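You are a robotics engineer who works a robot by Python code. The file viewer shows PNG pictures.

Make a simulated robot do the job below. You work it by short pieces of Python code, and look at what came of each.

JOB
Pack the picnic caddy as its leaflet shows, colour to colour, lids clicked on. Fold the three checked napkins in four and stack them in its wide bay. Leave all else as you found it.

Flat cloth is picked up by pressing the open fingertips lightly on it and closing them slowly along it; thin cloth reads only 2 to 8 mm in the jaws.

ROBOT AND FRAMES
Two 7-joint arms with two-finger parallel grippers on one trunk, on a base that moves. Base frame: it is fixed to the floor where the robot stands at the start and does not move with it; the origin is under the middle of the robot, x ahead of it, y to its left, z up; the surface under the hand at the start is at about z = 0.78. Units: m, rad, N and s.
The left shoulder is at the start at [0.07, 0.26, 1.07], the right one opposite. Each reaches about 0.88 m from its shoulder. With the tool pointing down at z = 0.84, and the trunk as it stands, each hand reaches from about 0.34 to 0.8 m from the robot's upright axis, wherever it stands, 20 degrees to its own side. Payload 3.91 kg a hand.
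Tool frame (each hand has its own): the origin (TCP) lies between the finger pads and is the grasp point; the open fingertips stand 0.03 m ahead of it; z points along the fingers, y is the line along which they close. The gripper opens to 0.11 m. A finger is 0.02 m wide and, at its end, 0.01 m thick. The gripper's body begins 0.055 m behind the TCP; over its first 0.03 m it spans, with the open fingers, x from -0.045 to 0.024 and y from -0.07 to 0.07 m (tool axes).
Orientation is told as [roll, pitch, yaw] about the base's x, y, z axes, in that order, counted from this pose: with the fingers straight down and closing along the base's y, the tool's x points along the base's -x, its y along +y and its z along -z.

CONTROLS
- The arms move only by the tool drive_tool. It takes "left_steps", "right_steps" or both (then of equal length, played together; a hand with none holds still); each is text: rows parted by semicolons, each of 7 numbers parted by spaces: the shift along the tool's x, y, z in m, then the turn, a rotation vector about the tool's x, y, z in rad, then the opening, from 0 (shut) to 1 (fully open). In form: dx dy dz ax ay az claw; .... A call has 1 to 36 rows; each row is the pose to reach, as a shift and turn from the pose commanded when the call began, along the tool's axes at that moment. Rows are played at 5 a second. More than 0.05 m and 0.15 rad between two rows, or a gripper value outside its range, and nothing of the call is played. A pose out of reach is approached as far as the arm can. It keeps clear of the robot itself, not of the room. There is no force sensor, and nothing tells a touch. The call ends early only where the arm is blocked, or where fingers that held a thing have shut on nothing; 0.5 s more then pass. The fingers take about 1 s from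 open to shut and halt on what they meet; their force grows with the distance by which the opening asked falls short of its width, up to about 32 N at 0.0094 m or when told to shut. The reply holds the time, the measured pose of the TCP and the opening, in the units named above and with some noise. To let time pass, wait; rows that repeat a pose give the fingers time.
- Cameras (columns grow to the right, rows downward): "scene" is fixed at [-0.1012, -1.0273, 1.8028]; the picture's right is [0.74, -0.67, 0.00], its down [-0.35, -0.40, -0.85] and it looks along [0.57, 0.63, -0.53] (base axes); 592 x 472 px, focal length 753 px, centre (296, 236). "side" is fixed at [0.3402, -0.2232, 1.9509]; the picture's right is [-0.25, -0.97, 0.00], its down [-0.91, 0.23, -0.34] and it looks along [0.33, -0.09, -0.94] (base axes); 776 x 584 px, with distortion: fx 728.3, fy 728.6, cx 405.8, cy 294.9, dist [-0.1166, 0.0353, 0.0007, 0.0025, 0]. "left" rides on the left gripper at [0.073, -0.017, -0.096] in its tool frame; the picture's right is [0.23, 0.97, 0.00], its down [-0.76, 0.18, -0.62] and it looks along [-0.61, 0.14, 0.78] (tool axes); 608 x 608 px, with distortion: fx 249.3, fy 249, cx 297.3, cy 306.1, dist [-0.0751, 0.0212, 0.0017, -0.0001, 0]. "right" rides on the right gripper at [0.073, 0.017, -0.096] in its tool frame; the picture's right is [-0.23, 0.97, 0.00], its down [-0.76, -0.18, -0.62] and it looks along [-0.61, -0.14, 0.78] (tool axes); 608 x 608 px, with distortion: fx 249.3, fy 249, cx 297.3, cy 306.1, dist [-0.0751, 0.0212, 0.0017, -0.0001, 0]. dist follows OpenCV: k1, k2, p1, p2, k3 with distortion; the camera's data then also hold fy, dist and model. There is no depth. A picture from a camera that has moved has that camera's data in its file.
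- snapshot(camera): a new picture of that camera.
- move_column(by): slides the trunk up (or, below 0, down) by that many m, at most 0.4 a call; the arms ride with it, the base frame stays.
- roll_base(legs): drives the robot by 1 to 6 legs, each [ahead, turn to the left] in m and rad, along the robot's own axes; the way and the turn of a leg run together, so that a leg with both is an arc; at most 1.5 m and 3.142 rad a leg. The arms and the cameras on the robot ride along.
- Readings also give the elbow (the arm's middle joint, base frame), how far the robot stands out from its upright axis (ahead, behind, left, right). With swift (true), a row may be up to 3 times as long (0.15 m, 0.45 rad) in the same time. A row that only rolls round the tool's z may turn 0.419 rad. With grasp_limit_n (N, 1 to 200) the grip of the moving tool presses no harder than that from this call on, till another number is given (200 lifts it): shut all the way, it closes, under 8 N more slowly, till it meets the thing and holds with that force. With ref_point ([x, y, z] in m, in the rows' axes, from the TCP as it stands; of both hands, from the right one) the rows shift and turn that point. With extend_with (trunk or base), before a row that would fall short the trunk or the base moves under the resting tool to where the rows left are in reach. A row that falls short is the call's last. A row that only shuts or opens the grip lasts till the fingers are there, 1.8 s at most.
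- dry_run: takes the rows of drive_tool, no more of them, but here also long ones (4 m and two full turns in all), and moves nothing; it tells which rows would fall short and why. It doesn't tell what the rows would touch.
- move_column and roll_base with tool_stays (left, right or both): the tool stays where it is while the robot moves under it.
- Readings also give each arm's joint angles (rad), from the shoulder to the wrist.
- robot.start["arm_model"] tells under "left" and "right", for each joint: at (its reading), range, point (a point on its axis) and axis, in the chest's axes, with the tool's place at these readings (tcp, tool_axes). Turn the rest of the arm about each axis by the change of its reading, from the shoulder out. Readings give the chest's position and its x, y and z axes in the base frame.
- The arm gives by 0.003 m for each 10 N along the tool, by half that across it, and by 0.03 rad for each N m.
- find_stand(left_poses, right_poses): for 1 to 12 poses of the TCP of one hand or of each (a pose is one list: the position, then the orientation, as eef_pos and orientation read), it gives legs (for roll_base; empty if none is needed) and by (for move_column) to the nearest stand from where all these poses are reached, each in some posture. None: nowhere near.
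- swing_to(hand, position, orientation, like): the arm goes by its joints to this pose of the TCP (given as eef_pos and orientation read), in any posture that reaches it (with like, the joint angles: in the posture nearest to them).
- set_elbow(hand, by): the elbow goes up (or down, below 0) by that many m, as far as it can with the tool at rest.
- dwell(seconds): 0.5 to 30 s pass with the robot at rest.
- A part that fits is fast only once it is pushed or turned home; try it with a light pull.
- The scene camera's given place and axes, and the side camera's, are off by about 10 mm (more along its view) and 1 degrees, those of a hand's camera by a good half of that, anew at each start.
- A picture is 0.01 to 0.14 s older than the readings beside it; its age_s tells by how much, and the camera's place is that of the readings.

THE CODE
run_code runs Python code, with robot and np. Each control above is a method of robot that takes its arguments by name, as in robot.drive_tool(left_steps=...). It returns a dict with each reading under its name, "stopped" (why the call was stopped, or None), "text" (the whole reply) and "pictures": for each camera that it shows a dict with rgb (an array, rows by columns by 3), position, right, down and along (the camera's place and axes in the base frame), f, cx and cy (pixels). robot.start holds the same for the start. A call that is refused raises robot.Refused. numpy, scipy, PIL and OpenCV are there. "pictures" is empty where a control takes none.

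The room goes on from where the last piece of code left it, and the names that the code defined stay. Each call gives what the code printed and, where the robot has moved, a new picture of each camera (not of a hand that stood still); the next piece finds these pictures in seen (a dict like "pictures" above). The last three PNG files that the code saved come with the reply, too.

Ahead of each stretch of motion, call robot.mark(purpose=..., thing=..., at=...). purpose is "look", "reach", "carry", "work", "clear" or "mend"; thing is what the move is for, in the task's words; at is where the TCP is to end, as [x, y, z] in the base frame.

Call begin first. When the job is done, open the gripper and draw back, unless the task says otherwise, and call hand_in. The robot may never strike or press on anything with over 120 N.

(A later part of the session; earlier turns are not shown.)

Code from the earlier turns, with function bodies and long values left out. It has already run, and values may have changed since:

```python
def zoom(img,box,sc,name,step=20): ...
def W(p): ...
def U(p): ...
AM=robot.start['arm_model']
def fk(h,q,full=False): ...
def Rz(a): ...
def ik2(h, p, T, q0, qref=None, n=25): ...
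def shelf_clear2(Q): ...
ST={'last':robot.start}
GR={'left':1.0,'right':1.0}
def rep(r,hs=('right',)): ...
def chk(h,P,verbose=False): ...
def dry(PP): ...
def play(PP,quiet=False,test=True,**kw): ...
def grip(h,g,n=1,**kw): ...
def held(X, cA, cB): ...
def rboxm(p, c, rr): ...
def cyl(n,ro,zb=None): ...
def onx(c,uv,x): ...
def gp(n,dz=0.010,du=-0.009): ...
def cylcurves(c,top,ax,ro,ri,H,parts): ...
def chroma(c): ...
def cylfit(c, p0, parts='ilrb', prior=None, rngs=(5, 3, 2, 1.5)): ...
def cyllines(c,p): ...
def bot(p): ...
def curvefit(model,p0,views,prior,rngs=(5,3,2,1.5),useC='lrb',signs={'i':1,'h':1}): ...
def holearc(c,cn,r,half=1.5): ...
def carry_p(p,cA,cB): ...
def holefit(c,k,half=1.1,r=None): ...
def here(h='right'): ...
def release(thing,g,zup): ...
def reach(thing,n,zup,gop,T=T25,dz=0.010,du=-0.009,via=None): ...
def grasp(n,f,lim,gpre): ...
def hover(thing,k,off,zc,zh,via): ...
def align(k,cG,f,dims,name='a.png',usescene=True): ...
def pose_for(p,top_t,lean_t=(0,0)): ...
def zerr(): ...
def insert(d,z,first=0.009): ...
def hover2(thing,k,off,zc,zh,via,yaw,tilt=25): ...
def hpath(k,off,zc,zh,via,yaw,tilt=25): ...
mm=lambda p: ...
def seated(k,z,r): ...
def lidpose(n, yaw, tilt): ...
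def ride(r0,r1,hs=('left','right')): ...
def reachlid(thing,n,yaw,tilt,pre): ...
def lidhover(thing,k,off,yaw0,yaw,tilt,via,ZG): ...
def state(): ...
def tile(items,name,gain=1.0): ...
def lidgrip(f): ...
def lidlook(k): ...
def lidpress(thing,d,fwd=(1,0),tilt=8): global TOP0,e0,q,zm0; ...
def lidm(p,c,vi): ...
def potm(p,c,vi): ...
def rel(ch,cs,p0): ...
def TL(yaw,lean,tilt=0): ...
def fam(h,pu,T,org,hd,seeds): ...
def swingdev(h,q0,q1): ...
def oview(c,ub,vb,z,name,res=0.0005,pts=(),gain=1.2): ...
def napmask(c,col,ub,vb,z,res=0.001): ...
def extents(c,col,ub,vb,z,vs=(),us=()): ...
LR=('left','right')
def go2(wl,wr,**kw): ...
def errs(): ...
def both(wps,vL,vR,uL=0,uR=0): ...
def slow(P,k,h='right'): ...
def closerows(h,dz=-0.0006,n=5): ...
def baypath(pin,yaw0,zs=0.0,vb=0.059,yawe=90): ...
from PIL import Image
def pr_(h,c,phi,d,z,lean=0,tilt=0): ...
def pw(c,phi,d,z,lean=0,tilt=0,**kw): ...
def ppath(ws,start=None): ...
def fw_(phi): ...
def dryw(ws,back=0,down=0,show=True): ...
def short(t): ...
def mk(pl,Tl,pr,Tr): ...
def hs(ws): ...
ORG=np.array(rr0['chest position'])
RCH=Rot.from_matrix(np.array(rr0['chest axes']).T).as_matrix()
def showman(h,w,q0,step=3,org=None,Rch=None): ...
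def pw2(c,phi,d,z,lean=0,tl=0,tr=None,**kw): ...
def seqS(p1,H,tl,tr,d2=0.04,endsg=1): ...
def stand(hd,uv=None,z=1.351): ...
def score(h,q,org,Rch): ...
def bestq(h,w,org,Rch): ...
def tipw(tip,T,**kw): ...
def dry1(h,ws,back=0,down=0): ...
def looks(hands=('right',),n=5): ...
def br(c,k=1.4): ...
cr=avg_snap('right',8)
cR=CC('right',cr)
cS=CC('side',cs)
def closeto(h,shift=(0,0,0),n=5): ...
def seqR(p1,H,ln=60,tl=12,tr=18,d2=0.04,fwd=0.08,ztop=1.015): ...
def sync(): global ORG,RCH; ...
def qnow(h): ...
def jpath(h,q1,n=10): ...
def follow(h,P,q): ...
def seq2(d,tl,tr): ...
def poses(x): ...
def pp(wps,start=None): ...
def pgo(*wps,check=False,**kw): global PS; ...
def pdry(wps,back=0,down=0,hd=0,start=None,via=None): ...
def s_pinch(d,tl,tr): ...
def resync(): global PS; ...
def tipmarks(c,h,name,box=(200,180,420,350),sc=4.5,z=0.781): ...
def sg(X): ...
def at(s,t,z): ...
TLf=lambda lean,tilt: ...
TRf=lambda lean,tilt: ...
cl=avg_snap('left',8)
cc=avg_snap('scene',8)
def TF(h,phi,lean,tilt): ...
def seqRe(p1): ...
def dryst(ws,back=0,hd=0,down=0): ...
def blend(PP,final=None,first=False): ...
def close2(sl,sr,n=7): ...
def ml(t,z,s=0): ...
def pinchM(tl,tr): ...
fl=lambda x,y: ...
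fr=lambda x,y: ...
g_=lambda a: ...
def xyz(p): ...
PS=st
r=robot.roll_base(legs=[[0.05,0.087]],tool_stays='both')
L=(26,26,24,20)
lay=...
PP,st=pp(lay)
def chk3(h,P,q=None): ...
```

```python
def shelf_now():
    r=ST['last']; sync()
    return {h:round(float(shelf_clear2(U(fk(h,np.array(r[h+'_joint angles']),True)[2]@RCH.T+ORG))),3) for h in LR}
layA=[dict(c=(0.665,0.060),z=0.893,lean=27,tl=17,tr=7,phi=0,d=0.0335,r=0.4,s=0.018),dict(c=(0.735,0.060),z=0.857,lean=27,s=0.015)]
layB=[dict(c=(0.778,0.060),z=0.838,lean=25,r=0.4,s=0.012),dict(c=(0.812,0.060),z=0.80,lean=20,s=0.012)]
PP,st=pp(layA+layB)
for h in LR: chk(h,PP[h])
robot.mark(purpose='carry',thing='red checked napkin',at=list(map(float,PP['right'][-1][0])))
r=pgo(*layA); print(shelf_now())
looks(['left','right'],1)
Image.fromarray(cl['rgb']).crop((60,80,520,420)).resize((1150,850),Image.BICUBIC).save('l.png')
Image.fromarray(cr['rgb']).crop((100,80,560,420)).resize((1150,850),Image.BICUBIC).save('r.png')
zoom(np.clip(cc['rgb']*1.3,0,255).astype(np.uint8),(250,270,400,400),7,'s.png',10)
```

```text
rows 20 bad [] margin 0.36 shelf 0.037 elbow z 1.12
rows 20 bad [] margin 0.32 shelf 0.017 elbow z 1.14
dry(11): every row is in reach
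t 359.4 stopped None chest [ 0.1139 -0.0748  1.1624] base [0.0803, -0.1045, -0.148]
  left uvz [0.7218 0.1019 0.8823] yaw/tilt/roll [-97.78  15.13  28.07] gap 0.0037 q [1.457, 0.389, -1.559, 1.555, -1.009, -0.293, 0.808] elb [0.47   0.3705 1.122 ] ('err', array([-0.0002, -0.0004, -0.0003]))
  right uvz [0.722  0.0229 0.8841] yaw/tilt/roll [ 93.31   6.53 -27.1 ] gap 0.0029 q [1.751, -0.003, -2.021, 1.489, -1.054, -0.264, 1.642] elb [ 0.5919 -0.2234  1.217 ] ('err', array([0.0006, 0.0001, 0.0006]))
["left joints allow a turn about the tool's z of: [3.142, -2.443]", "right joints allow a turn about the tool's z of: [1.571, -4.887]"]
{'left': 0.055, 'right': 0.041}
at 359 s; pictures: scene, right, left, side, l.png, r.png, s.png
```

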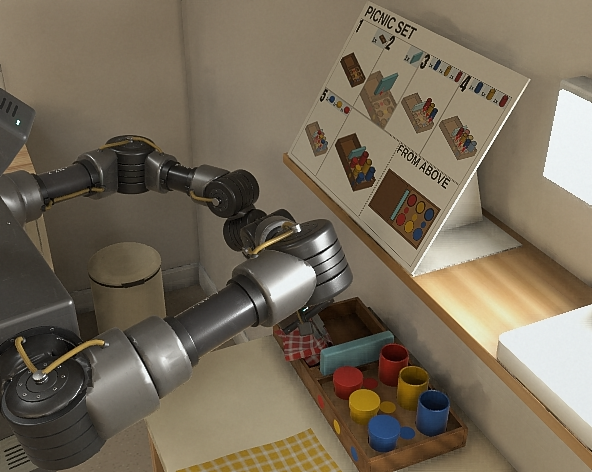

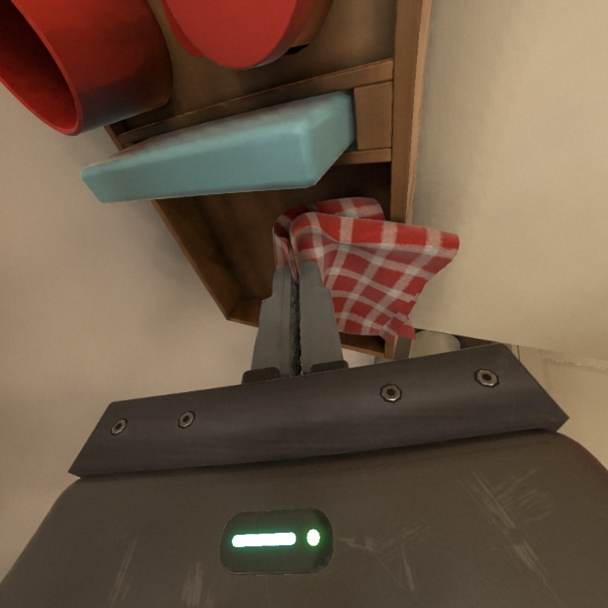

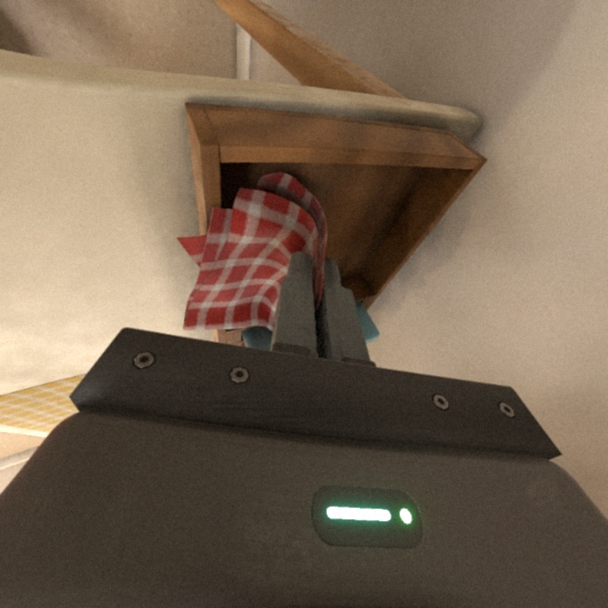

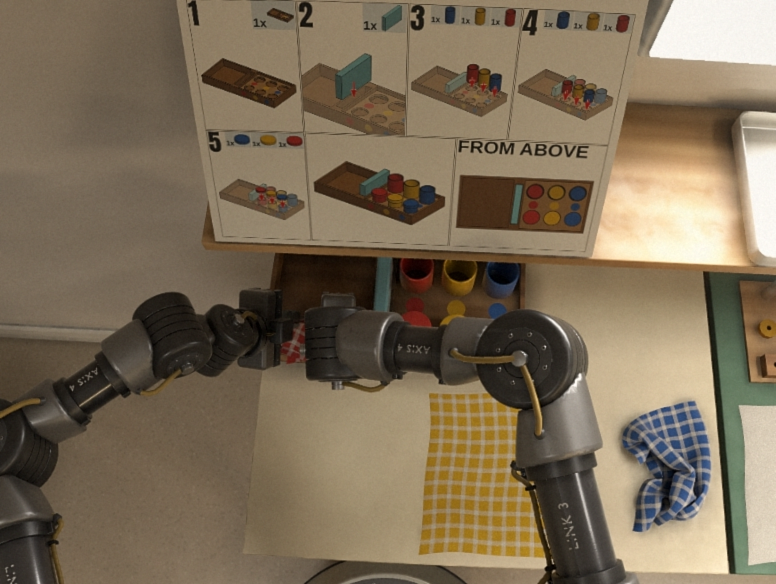

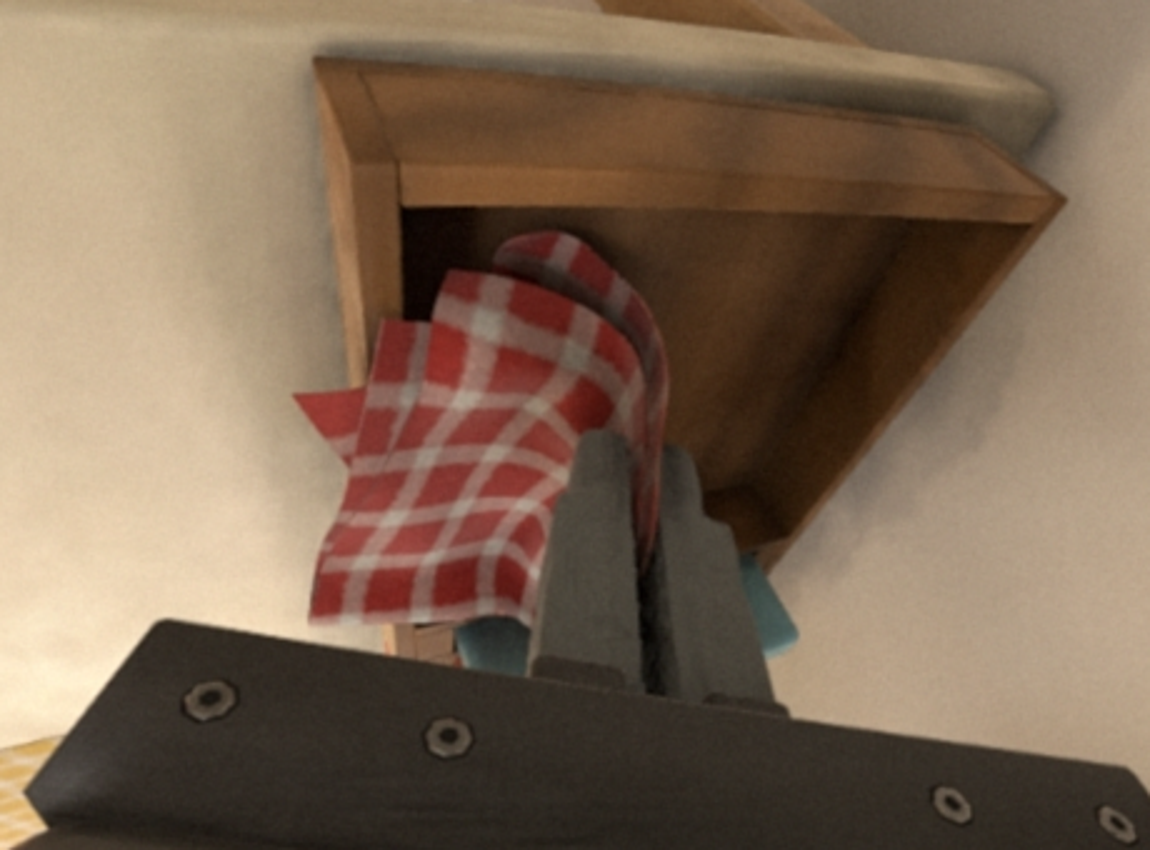

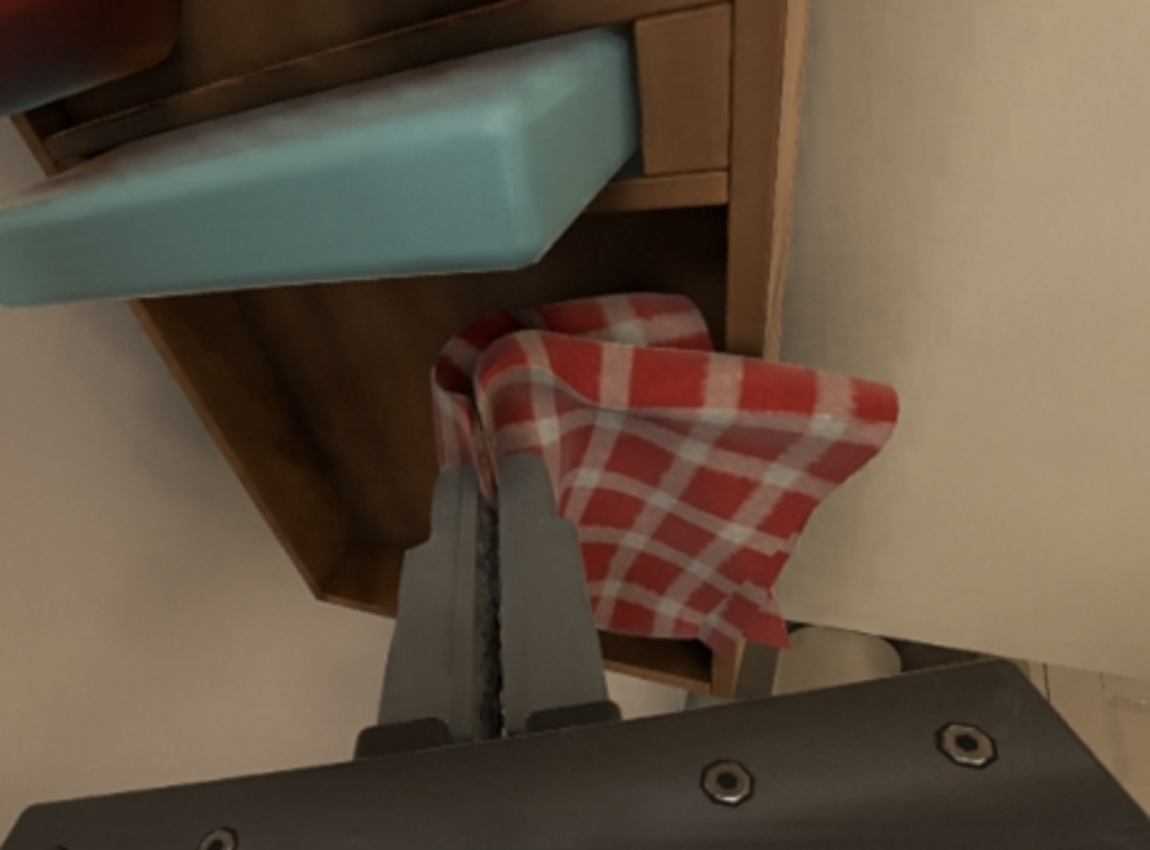

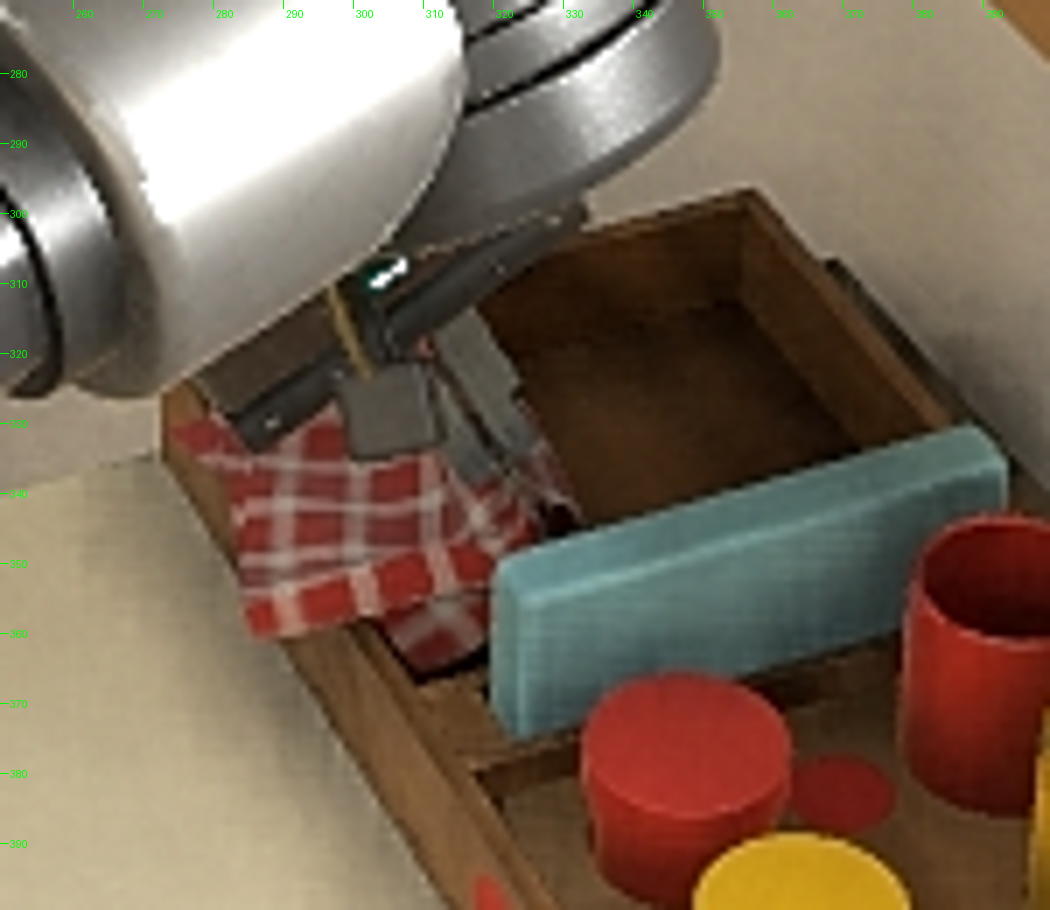

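```python
layB=[dict(c=(0.78,0.060),z=0.838,lean=25,r=0.4,s=0.012),dict(c=(0.812,0.060),z=0.803,lean=19,tr=6,tl=18,s=0.012)]
r=pgo(*layB,check=True); print(shelf_now())
looks(['left','right'],1)
print(U(cR['position']))
Image.fromarray(g_(cl['rgb'])).crop((60,80,520,420)).resize((1150,850),Image.BICUBIC).save('l.png')
Image.fromarray(g_(cr['rgb'])).crop((100,80,560,420)).resize((1150,850),Image.BICUBIC).save('r.png')
zoom(np.clip(cc['rgb']*1.3,0,255).astype(np.uint8),(250,270,400,400),7,'s.png',10)
```

```text
rows 9 bad [] margin 0.49 shelf 0.036 elbow z 1.12
rows 9 bad [] margin 0.31 shelf 0.015 elbow z 1.14
dry(9): every row is in reach
t 361.7 stopped None chest [ 0.1131 -0.0749  1.1625] base [0.0803, -0.1045, -0.148]
  left uvz [0.8023 0.102  0.8308] yaw/tilt/roll [-96.06  17.02  19.88] gap 0.0037 q [1.433, 0.11, -1.639, 0.817, -0.977, 0.073, 0.483] elb [0.5041 0.2712 1.108 ] ('err', array([-0.0004, -0.0007,  0.0008]))
  right uvz [0.8017 0.0237 0.8326] yaw/tilt/roll [ 92.1    5.79 -19.08] gap 0.0029 q [1.6, -0.112, -2.1, 0.885, -0.953, 0.07, 1.264] elb [ 0.5834 -0.1851  1.158 ] ('err', array([-0.0006,  0.0004,  0.0014]))
["left joints allow a turn about the tool's z of: [3.142, -2.793]", "right joints allow a turn about the tool's z of: [4.538, -4.538]"]
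{'left': 0.046, 'right': 0.022}
[ 0.7599 -0.0613  0.9083]
at 362 s; pictures: scene, right, left, side, l.png, r.png, s.png
```

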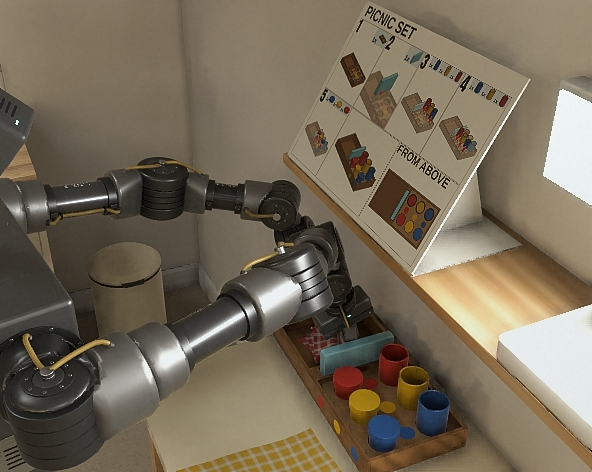

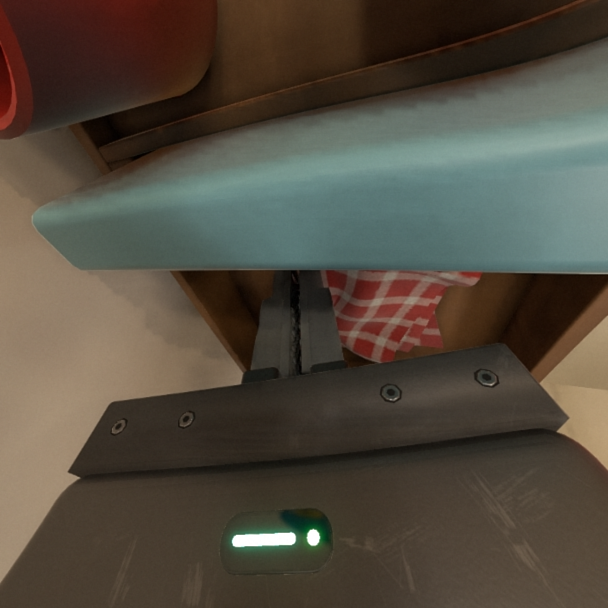

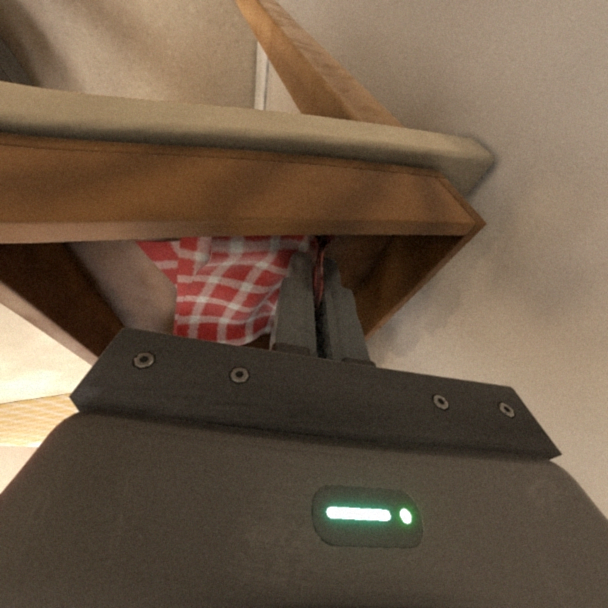

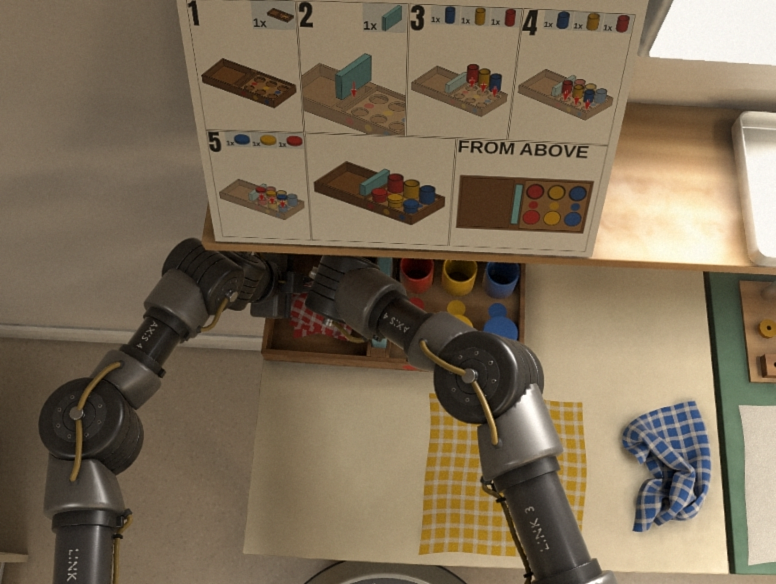

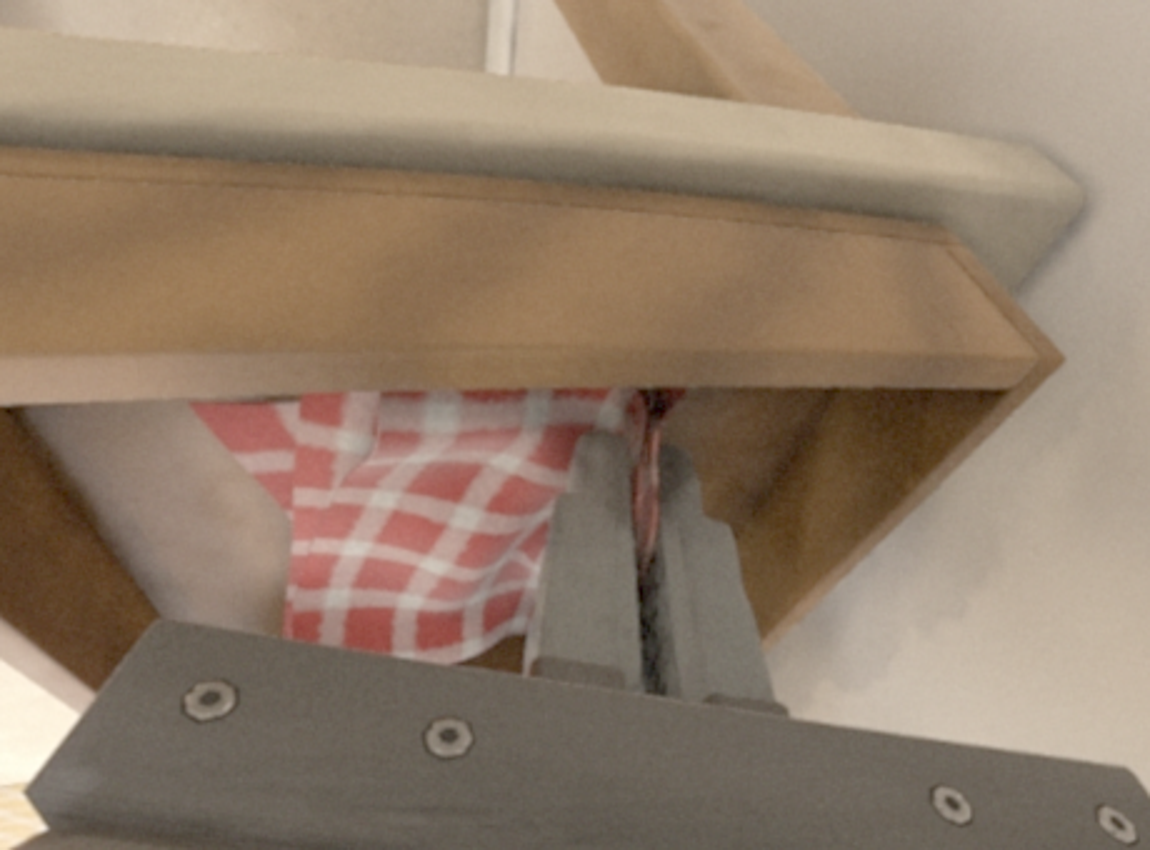

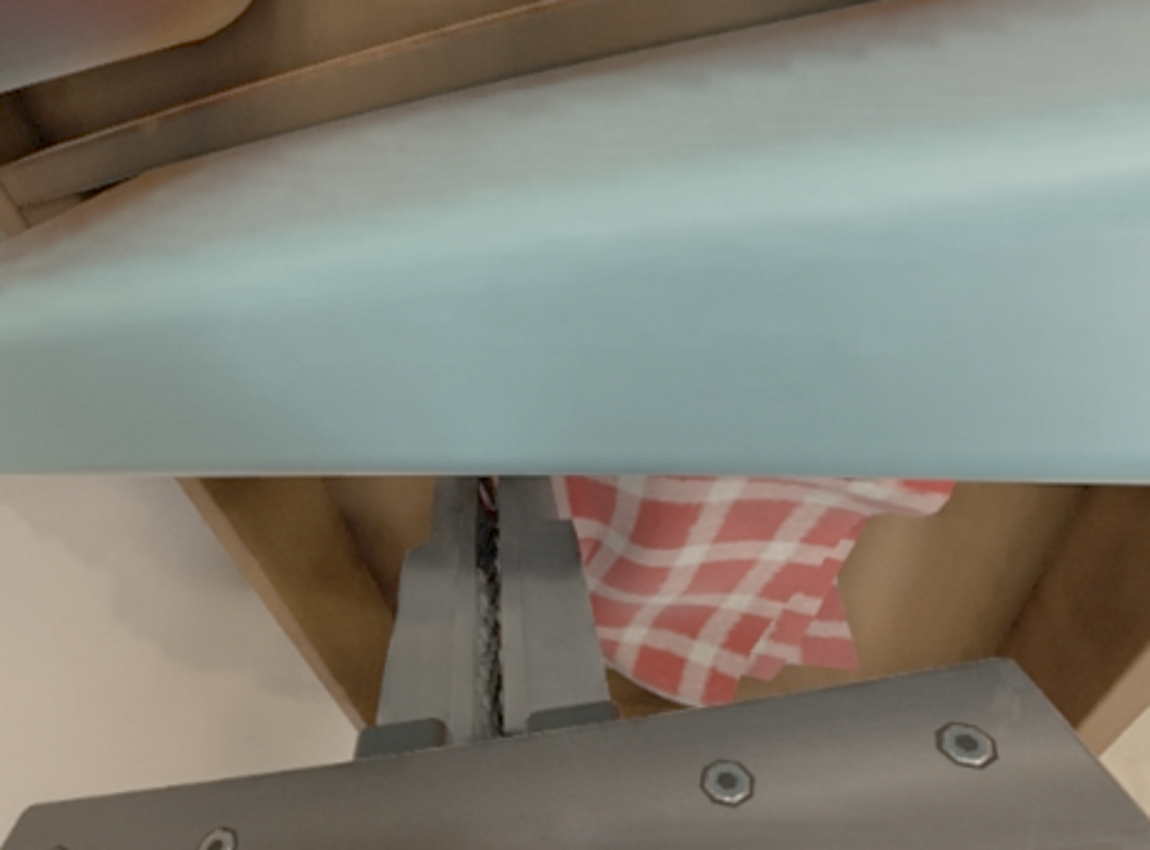

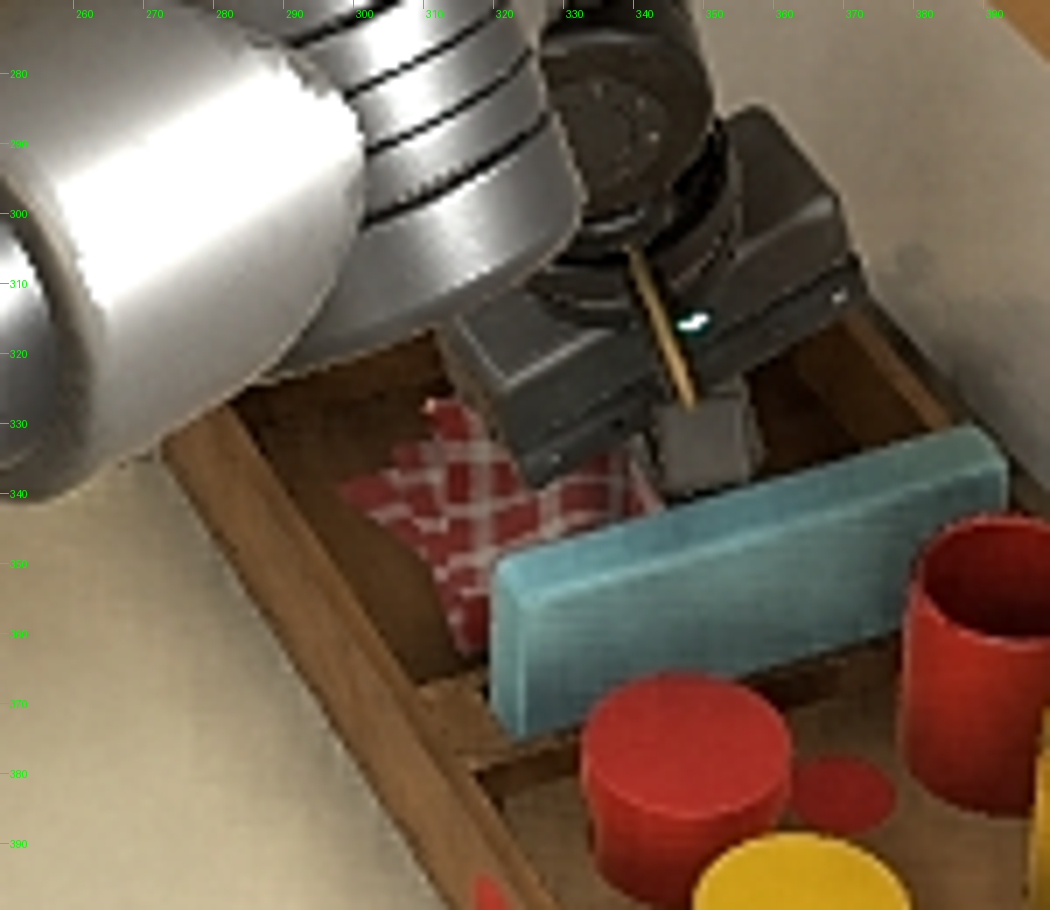

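```python
rel=[dict(c=(0.821,0.060),z=0.803,g=0.02,lean=20,s=0.006,n=3),dict(c=(0.846,0.060),z=0.812,lean=25,r=0.4,s=0.01),dict(c=(0.854,0.060),z=0.834,lean=30,s=0.01)]
PP,st=pp(rel)
for h in LR: chk(h,PP[h])
print(dry(PP))
PP2,st2=pp([dict(c=(0.80,0.06),z=0.843,lean=31,r=0.4),dict(c=(0.70,0.06),z=0.862,lean=28)],start=st)
for h in LR: chk(h,PP[h]+PP2[h])
```

```text
rows 8 bad [] margin 0.48 shelf 0.040 elbow z 1.11
rows 8 bad [] margin 0.29 shelf 0.012 elbow z 1.14
dry(8): every row is in reach
True
rows 16 bad [] margin 0.48 shelf 0.040 elbow z 1.11
rows 16 bad [] margin 0.29 shelf 0.012 elbow z 1.14
at 362 s; pictures: scene, side
```

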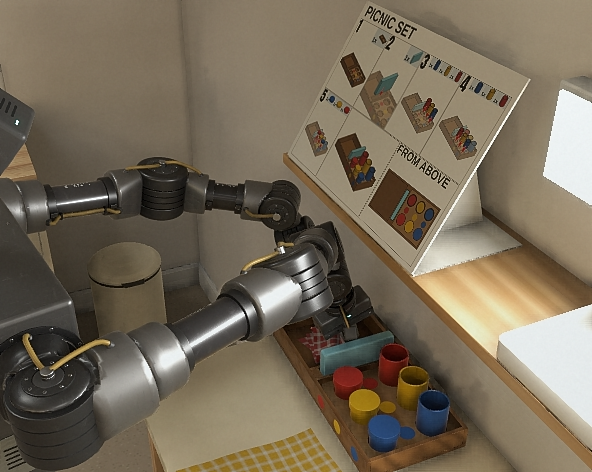

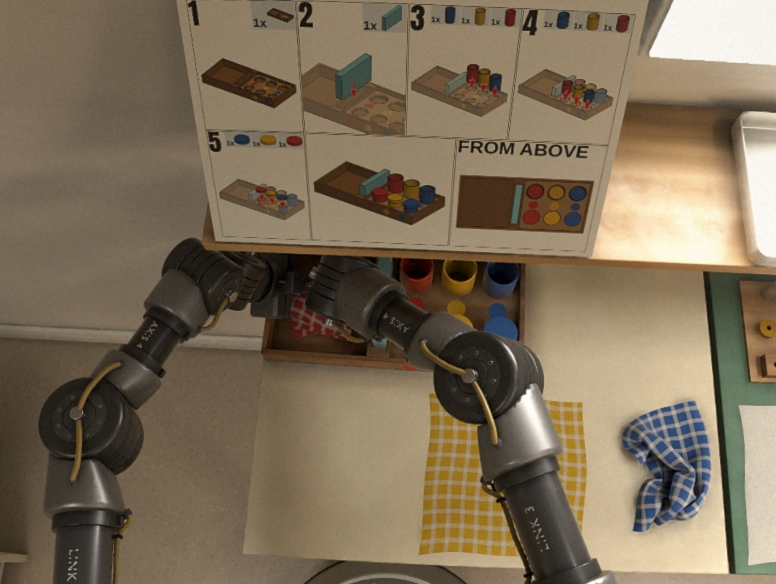

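```python
robot.mark(purpose='clear',thing='red checked napkin',at=list(map(float,PP['right'][-1][0])))
r=pgo(*rel); print(shelf_now())
looks(['left','right'],1)
Image.fromarray(g_(cl['rgb'])).crop((60,80,520,420)).resize((1150,850),Image.BICUBIC).save('l.png')
Image.fromarray(g_(cr['rgb'])).crop((100,80,560,420)).resize((1150,850),Image.BICUBIC).save('r.png')
zoom(np.clip(cc['rgb']*1.5,0,255).astype(np.uint8),(250,270,400,400),7,'s.png',10)
```

```text
dry(8): every row is in reach
t 364.0 stopped None chest [ 0.114  -0.0751  1.1624] base [0.0803, -0.1045, -0.148]
  left uvz [0.8404 0.1022 0.8593] yaw/tilt/roll [-99.27  15.7   31.11] gap 0.0199 q [1.442, 0.138, -1.62, 0.86, -0.836, -0.021, 0.435] elb [0.5029 0.2813 1.112 ] ('err', array([ 0.0006, -0.0006,  0.0006]))
  right uvz [0.8395 0.0229 0.8605] yaw/tilt/roll [ 93.13   5.21 -30.37] gap 0.0197 q [1.632, -0.099, -2.115, 0.913, -0.894, -0.096, 1.262] elb [ 0.5859 -0.1896  1.17  ] ('err', array([ 0.0004, -0.0004,  0.0007]))
["left joints allow a turn about the tool's z of: [3.142, -2.793]", "right joints allow a turn about the tool's z of: [4.538, -4.538]"]
{'left': 0.04, 'right': 0.011}
at 364 s; pictures: scene, right, left, side, l.png, r.png, s.png
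```

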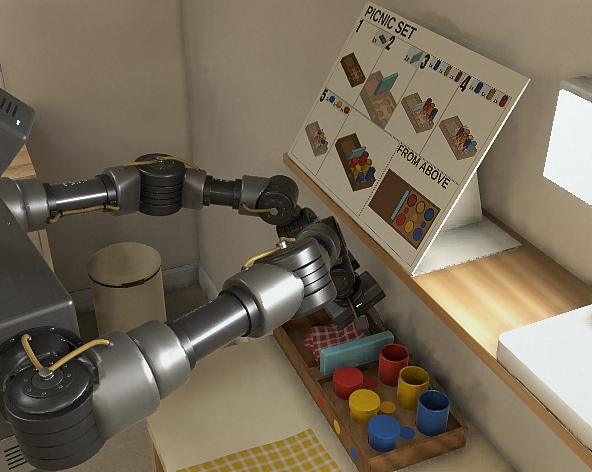

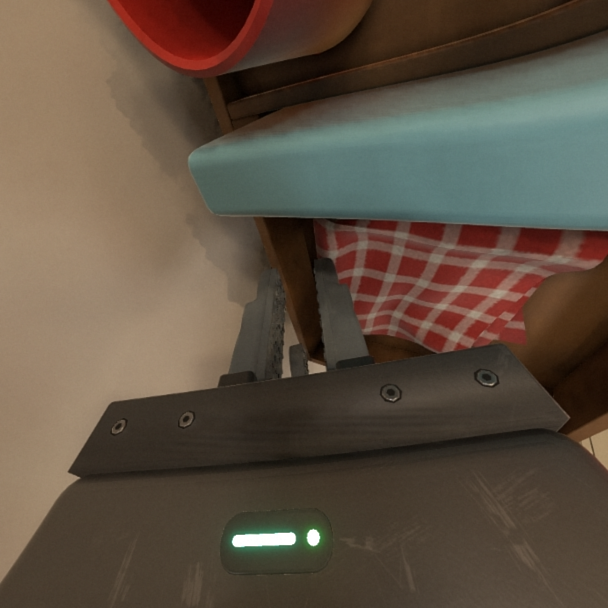

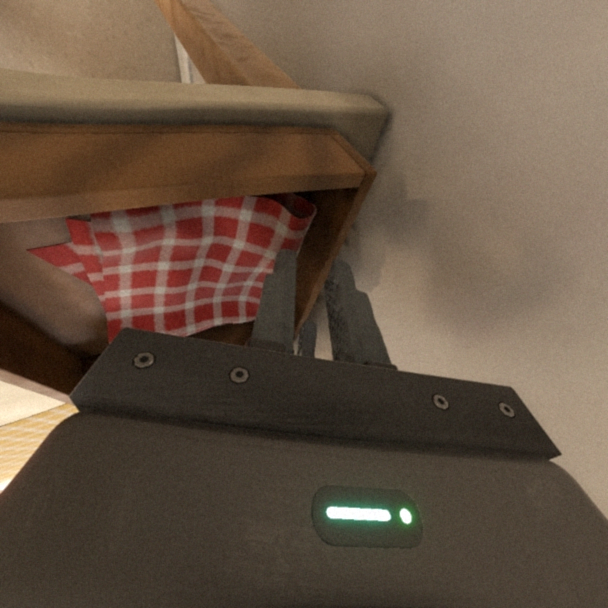

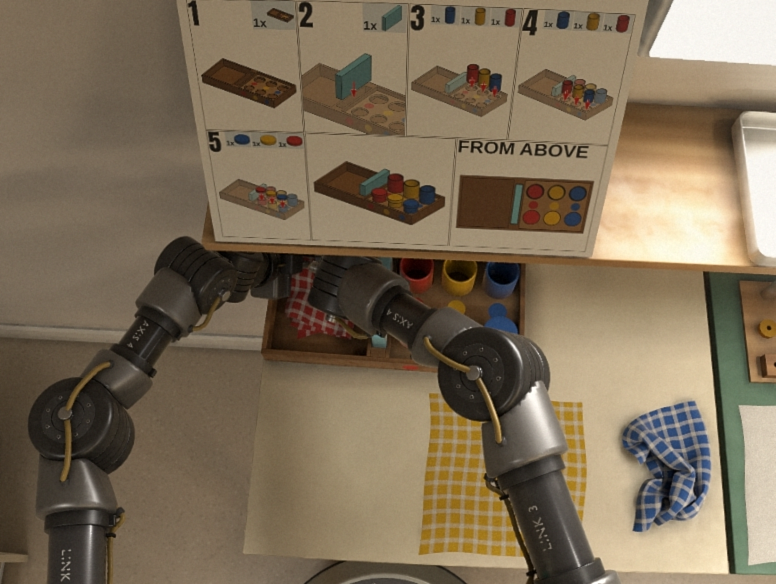

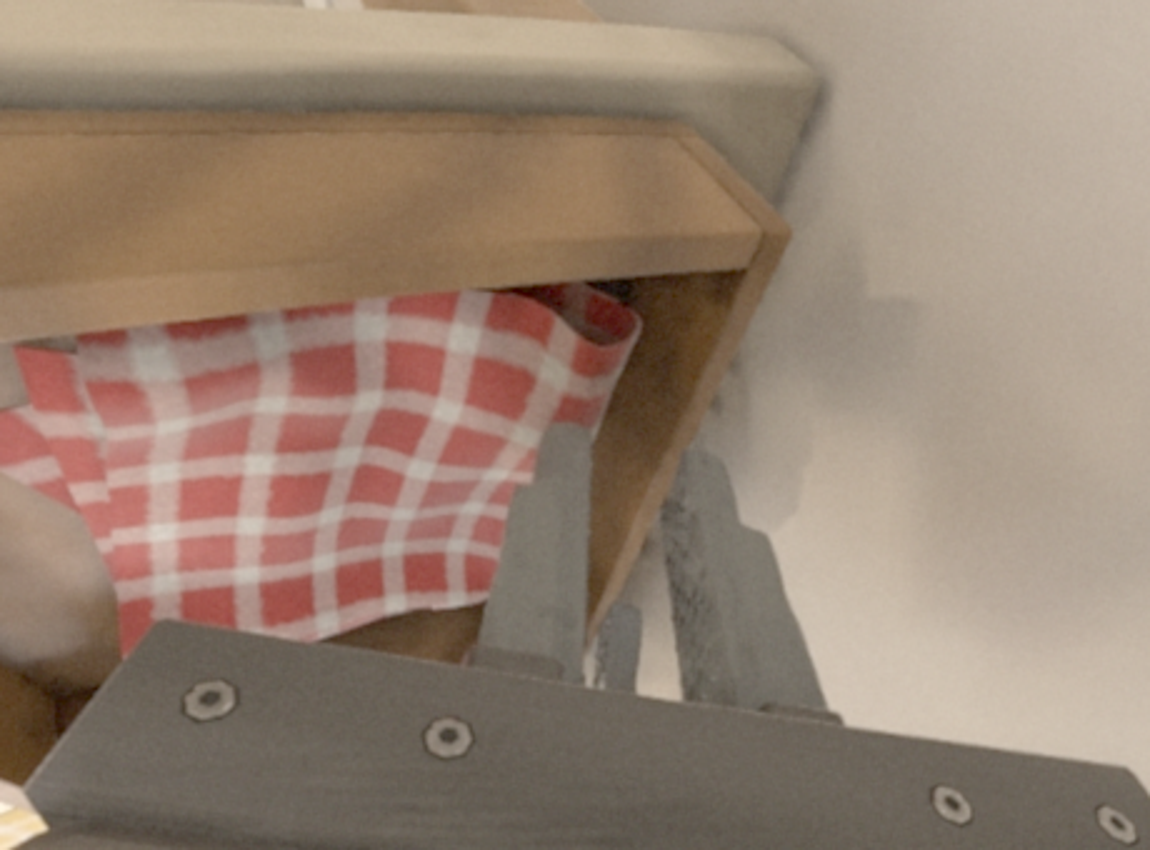

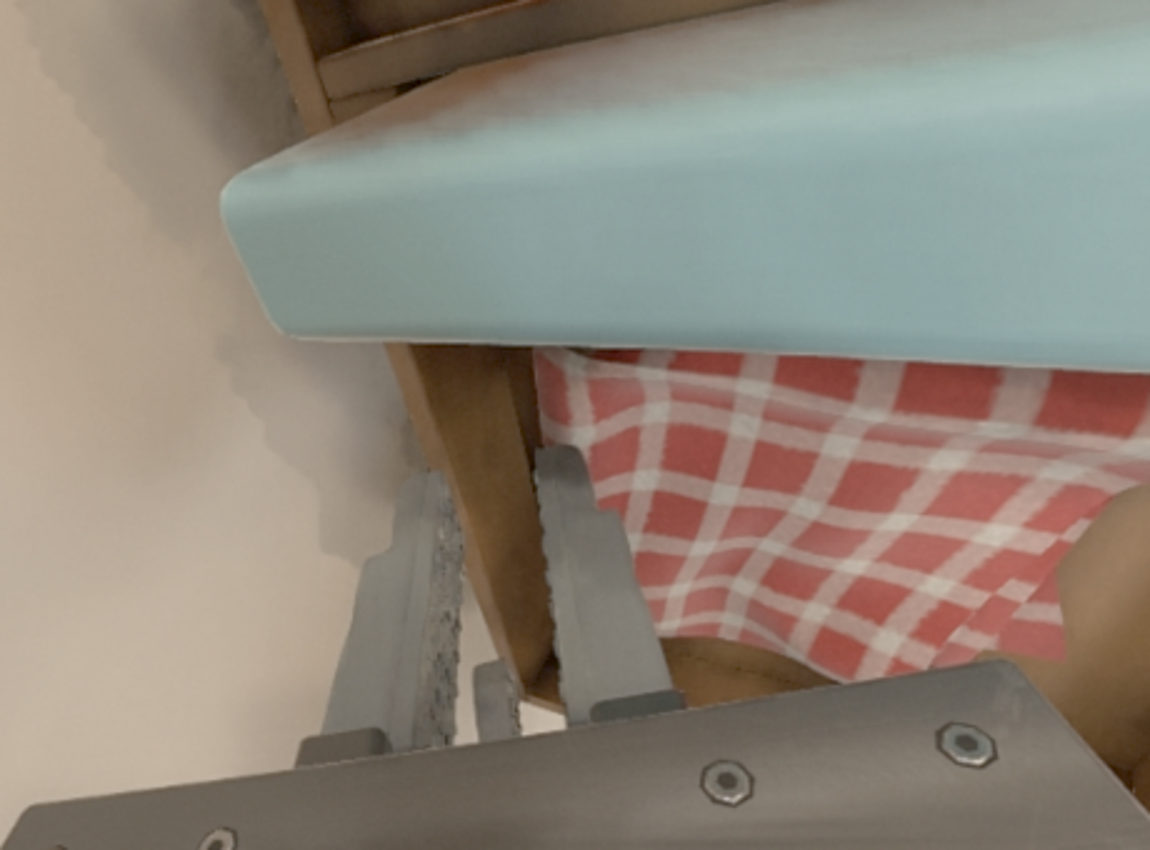

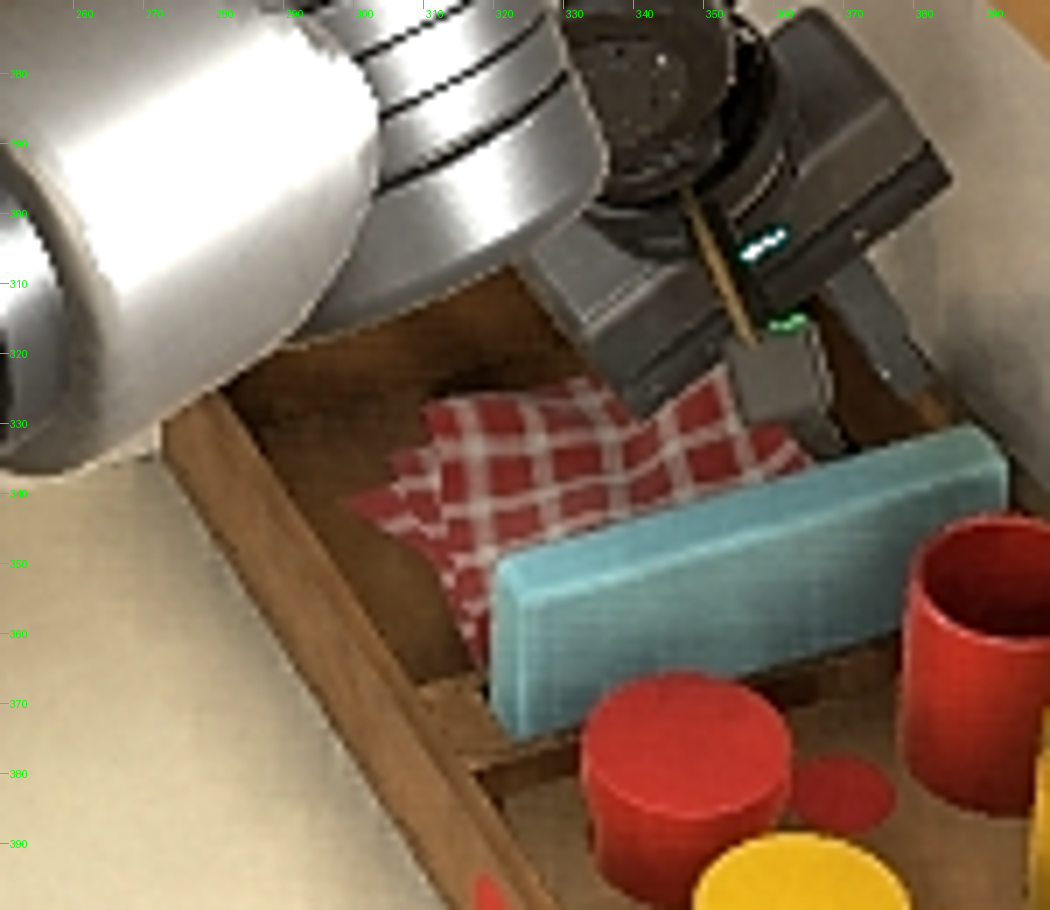

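```python
ret=[dict(c=(0.80,0.06),z=0.843,lean=31,r=0.4,s=0.03),dict(c=(0.69,0.055),z=0.865,lean=26,r=0.4,g=0.035),dict(c=(0.575,0.025),phi=15,z=0.875,d=0.07,lean=8,tl=5,tr=3,g=0.052)]
PP,st=pp(ret)
for h in LR: chk(h,PP[h])
dry(PP)
s0=dict(st,u=0.548,v=-0.257,phi=-20)
y1=[dict(c=(0.525,-0.25),phi=0,d=0.083,z=0.78,lean=0,tl=0,tr=0),dict(c=(0.56,-0.245),z=0.87,phi=5,lean=10,g=0),dict(c=(0.625,-0.22),z=0.90,phi=15,lean=25),dict(c=(0.525,-0.245),z=0.79,lean=22),dict(c=(0.50,-0.25),z=0.83,lean=15),
    dict(c=(0.55,-0.238),z=0.84,phi=-30,d=0.06,lean=0,tl=8,tr=8),dict(c=(0.555,-0.237),z=0.80,phi=-75,d=0.036,tl=22,tr=10),dict(z=0.78),dict(z=0.87),dict(phi=-40,z=0.92,lean=8,tl=18),dict(phi=-25,c=(0.58,-0.25),lean=20)]
for back,down,hd in [(0,0,-35),(0,-0.1,-35),(0,-0.19,-35),(0,0,-45),(0,-0.1,-45),(0,-0.1,-25)]:
    print(back,down,hd,pdry(y1,back,down,hd,start=s0)[:400])
```

```text
rows 13 bad [] margin 0.39 shelf 0.041 elbow z 1.11
rows 13 bad [] margin 0.33 shelf 0.011 elbow z 1.16
dry(13): every row is in reach
0 0 -35 (36/66) OK
0 -0.1 -35 (36/66) OK
0 -0.19 -35 (36/66) OK
0 0 -45 (36/66) l[11,12,13,14,15,16] joint 7 at its end 0.02/0.0
0 -0.1 -45 (36/66) l[12,13,14,15] joint 5, 7 at its end 0.011/0.0
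0 -0.1 -25 (36/66) OK
at 364 s; pictures: scene, side
```

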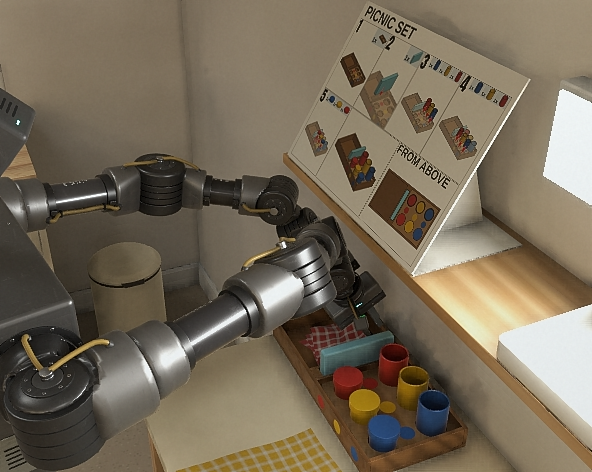

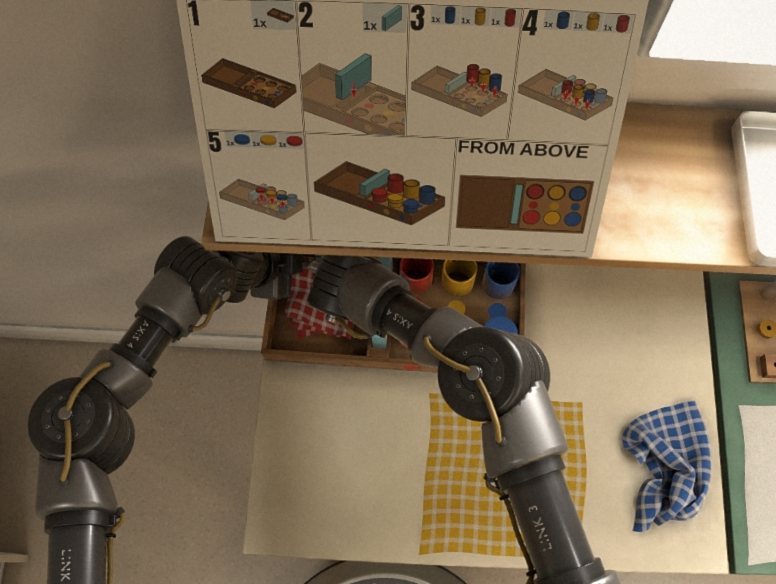

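```python
robot.mark(purpose='clear',thing='red checked napkin',at=list(map(float,PP['right'][-1][0])))
r=pgo(*ret); print(shelf_now())
looks(['left','right'],3)
def emu(back=0,down=0,hd=0,arc=False):
    """chest origin and axes after a base move"""
    d=RCH[:,0] if not arc else Rz(np.radians(hd/2))@RCH[:,0]
    return ORG-d*back-np.array([0,0,down]), Rz(np.radians(hd))@RCH
def chk4(PP,o,Rch,q0=None,verbose=False):
    out={}
    for h,P in PP.items():
        q=np.array(ST['last'][h+'_joint angles']) if q0 is None else q0[h]; lo,hi=np.array(AM[h]['range']).T; sc=[];bad=[];mm=9
        for i,(p,Q,g) in enumerate(P):
            q,ok=ik2(h,(p-o)@Rch,Rch.T@Q,q,n=3); X=U(fk(h,q,True)[2]@Rch.T+o); sc.append(shelf_clear2(X)); mm=min(mm,np.minimum(q-lo,hi-q).min())
            if not ok: bad.append(i)
            if verbose and i%4==0: print(h[0],i,q.round(2),X[3].round(3),'%.3f'%sc[-1])
        print(h,'bad',bad,'margin %.2f shelf %.3f at %d/%d'%(mm,min(sc),int(np.argmin(sc)),len(sc))); out[h]=q
    return out
for hd in (-10,-20,-28,-35):
    o,Rc_=emu(0,0,hd)
    for h in LR:
        X=U(fk(h,np.array(ST['last'][h+'_joint angles']),True)[2]@Rc_.T+o); print(hd,h,X[3].round(3),'%.3f'%shelf_clear2(X))
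oview(cS,(0.36,0.90),(-0.42,0.18),0.785,'s.png',res=0.0006,gain=1.4)
```

```text
dry(13): every row is in reach
t 366.9 stopped None chest [ 0.1137 -0.0749  1.1617] base [0.0803, -0.1045, -0.148]
  left uvz [0.5515 0.0945 0.9045] yaw/tilt/roll [-76.     4.98   8.31] gap 0.0519 q [1.777, 0.276, -1.836, 2.061, -1.25, -0.084, 1.841] elb [0.4839 0.3319 1.23  ] ('err', array([-0.0007,  0.0004, -0.0001]))
  right uvz [ 0.5896 -0.0453  0.9049] yaw/tilt/roll [105.34   2.92  -8.02] gap 0.0519 q [1.831, 0.161, -1.915, 1.941, -1.162, -0.01, 1.676] elb [ 0.5963 -0.2841  1.249 ] ('err', array([ 0.0001, -0.0001,  0.0002]))
["left joints allow a turn about the tool's z of: [4.887, -1.047]", "right joints allow a turn about the tool's z of: [1.396, -4.712]"]
{'left': 0.137, 'right': 0.046}
-10 left [0.549 0.261 1.23 ] 0.107
-10 right [ 0.553 -0.365  1.249] 0.089
-20 left [0.6   0.181 1.23 ] 0.044
-20 right [ 0.496 -0.437  1.249] 0.118
-28 left [0.631 0.11  1.23 ] 0.011
-28 right [ 0.441 -0.487  1.249] 0.143
-35 left [0.65  0.046 1.23 ] -0.008
-35 right [ 0.389 -0.524  1.249] 0.170
at 367 s; pictures: scene, right, left, side, s.png
```

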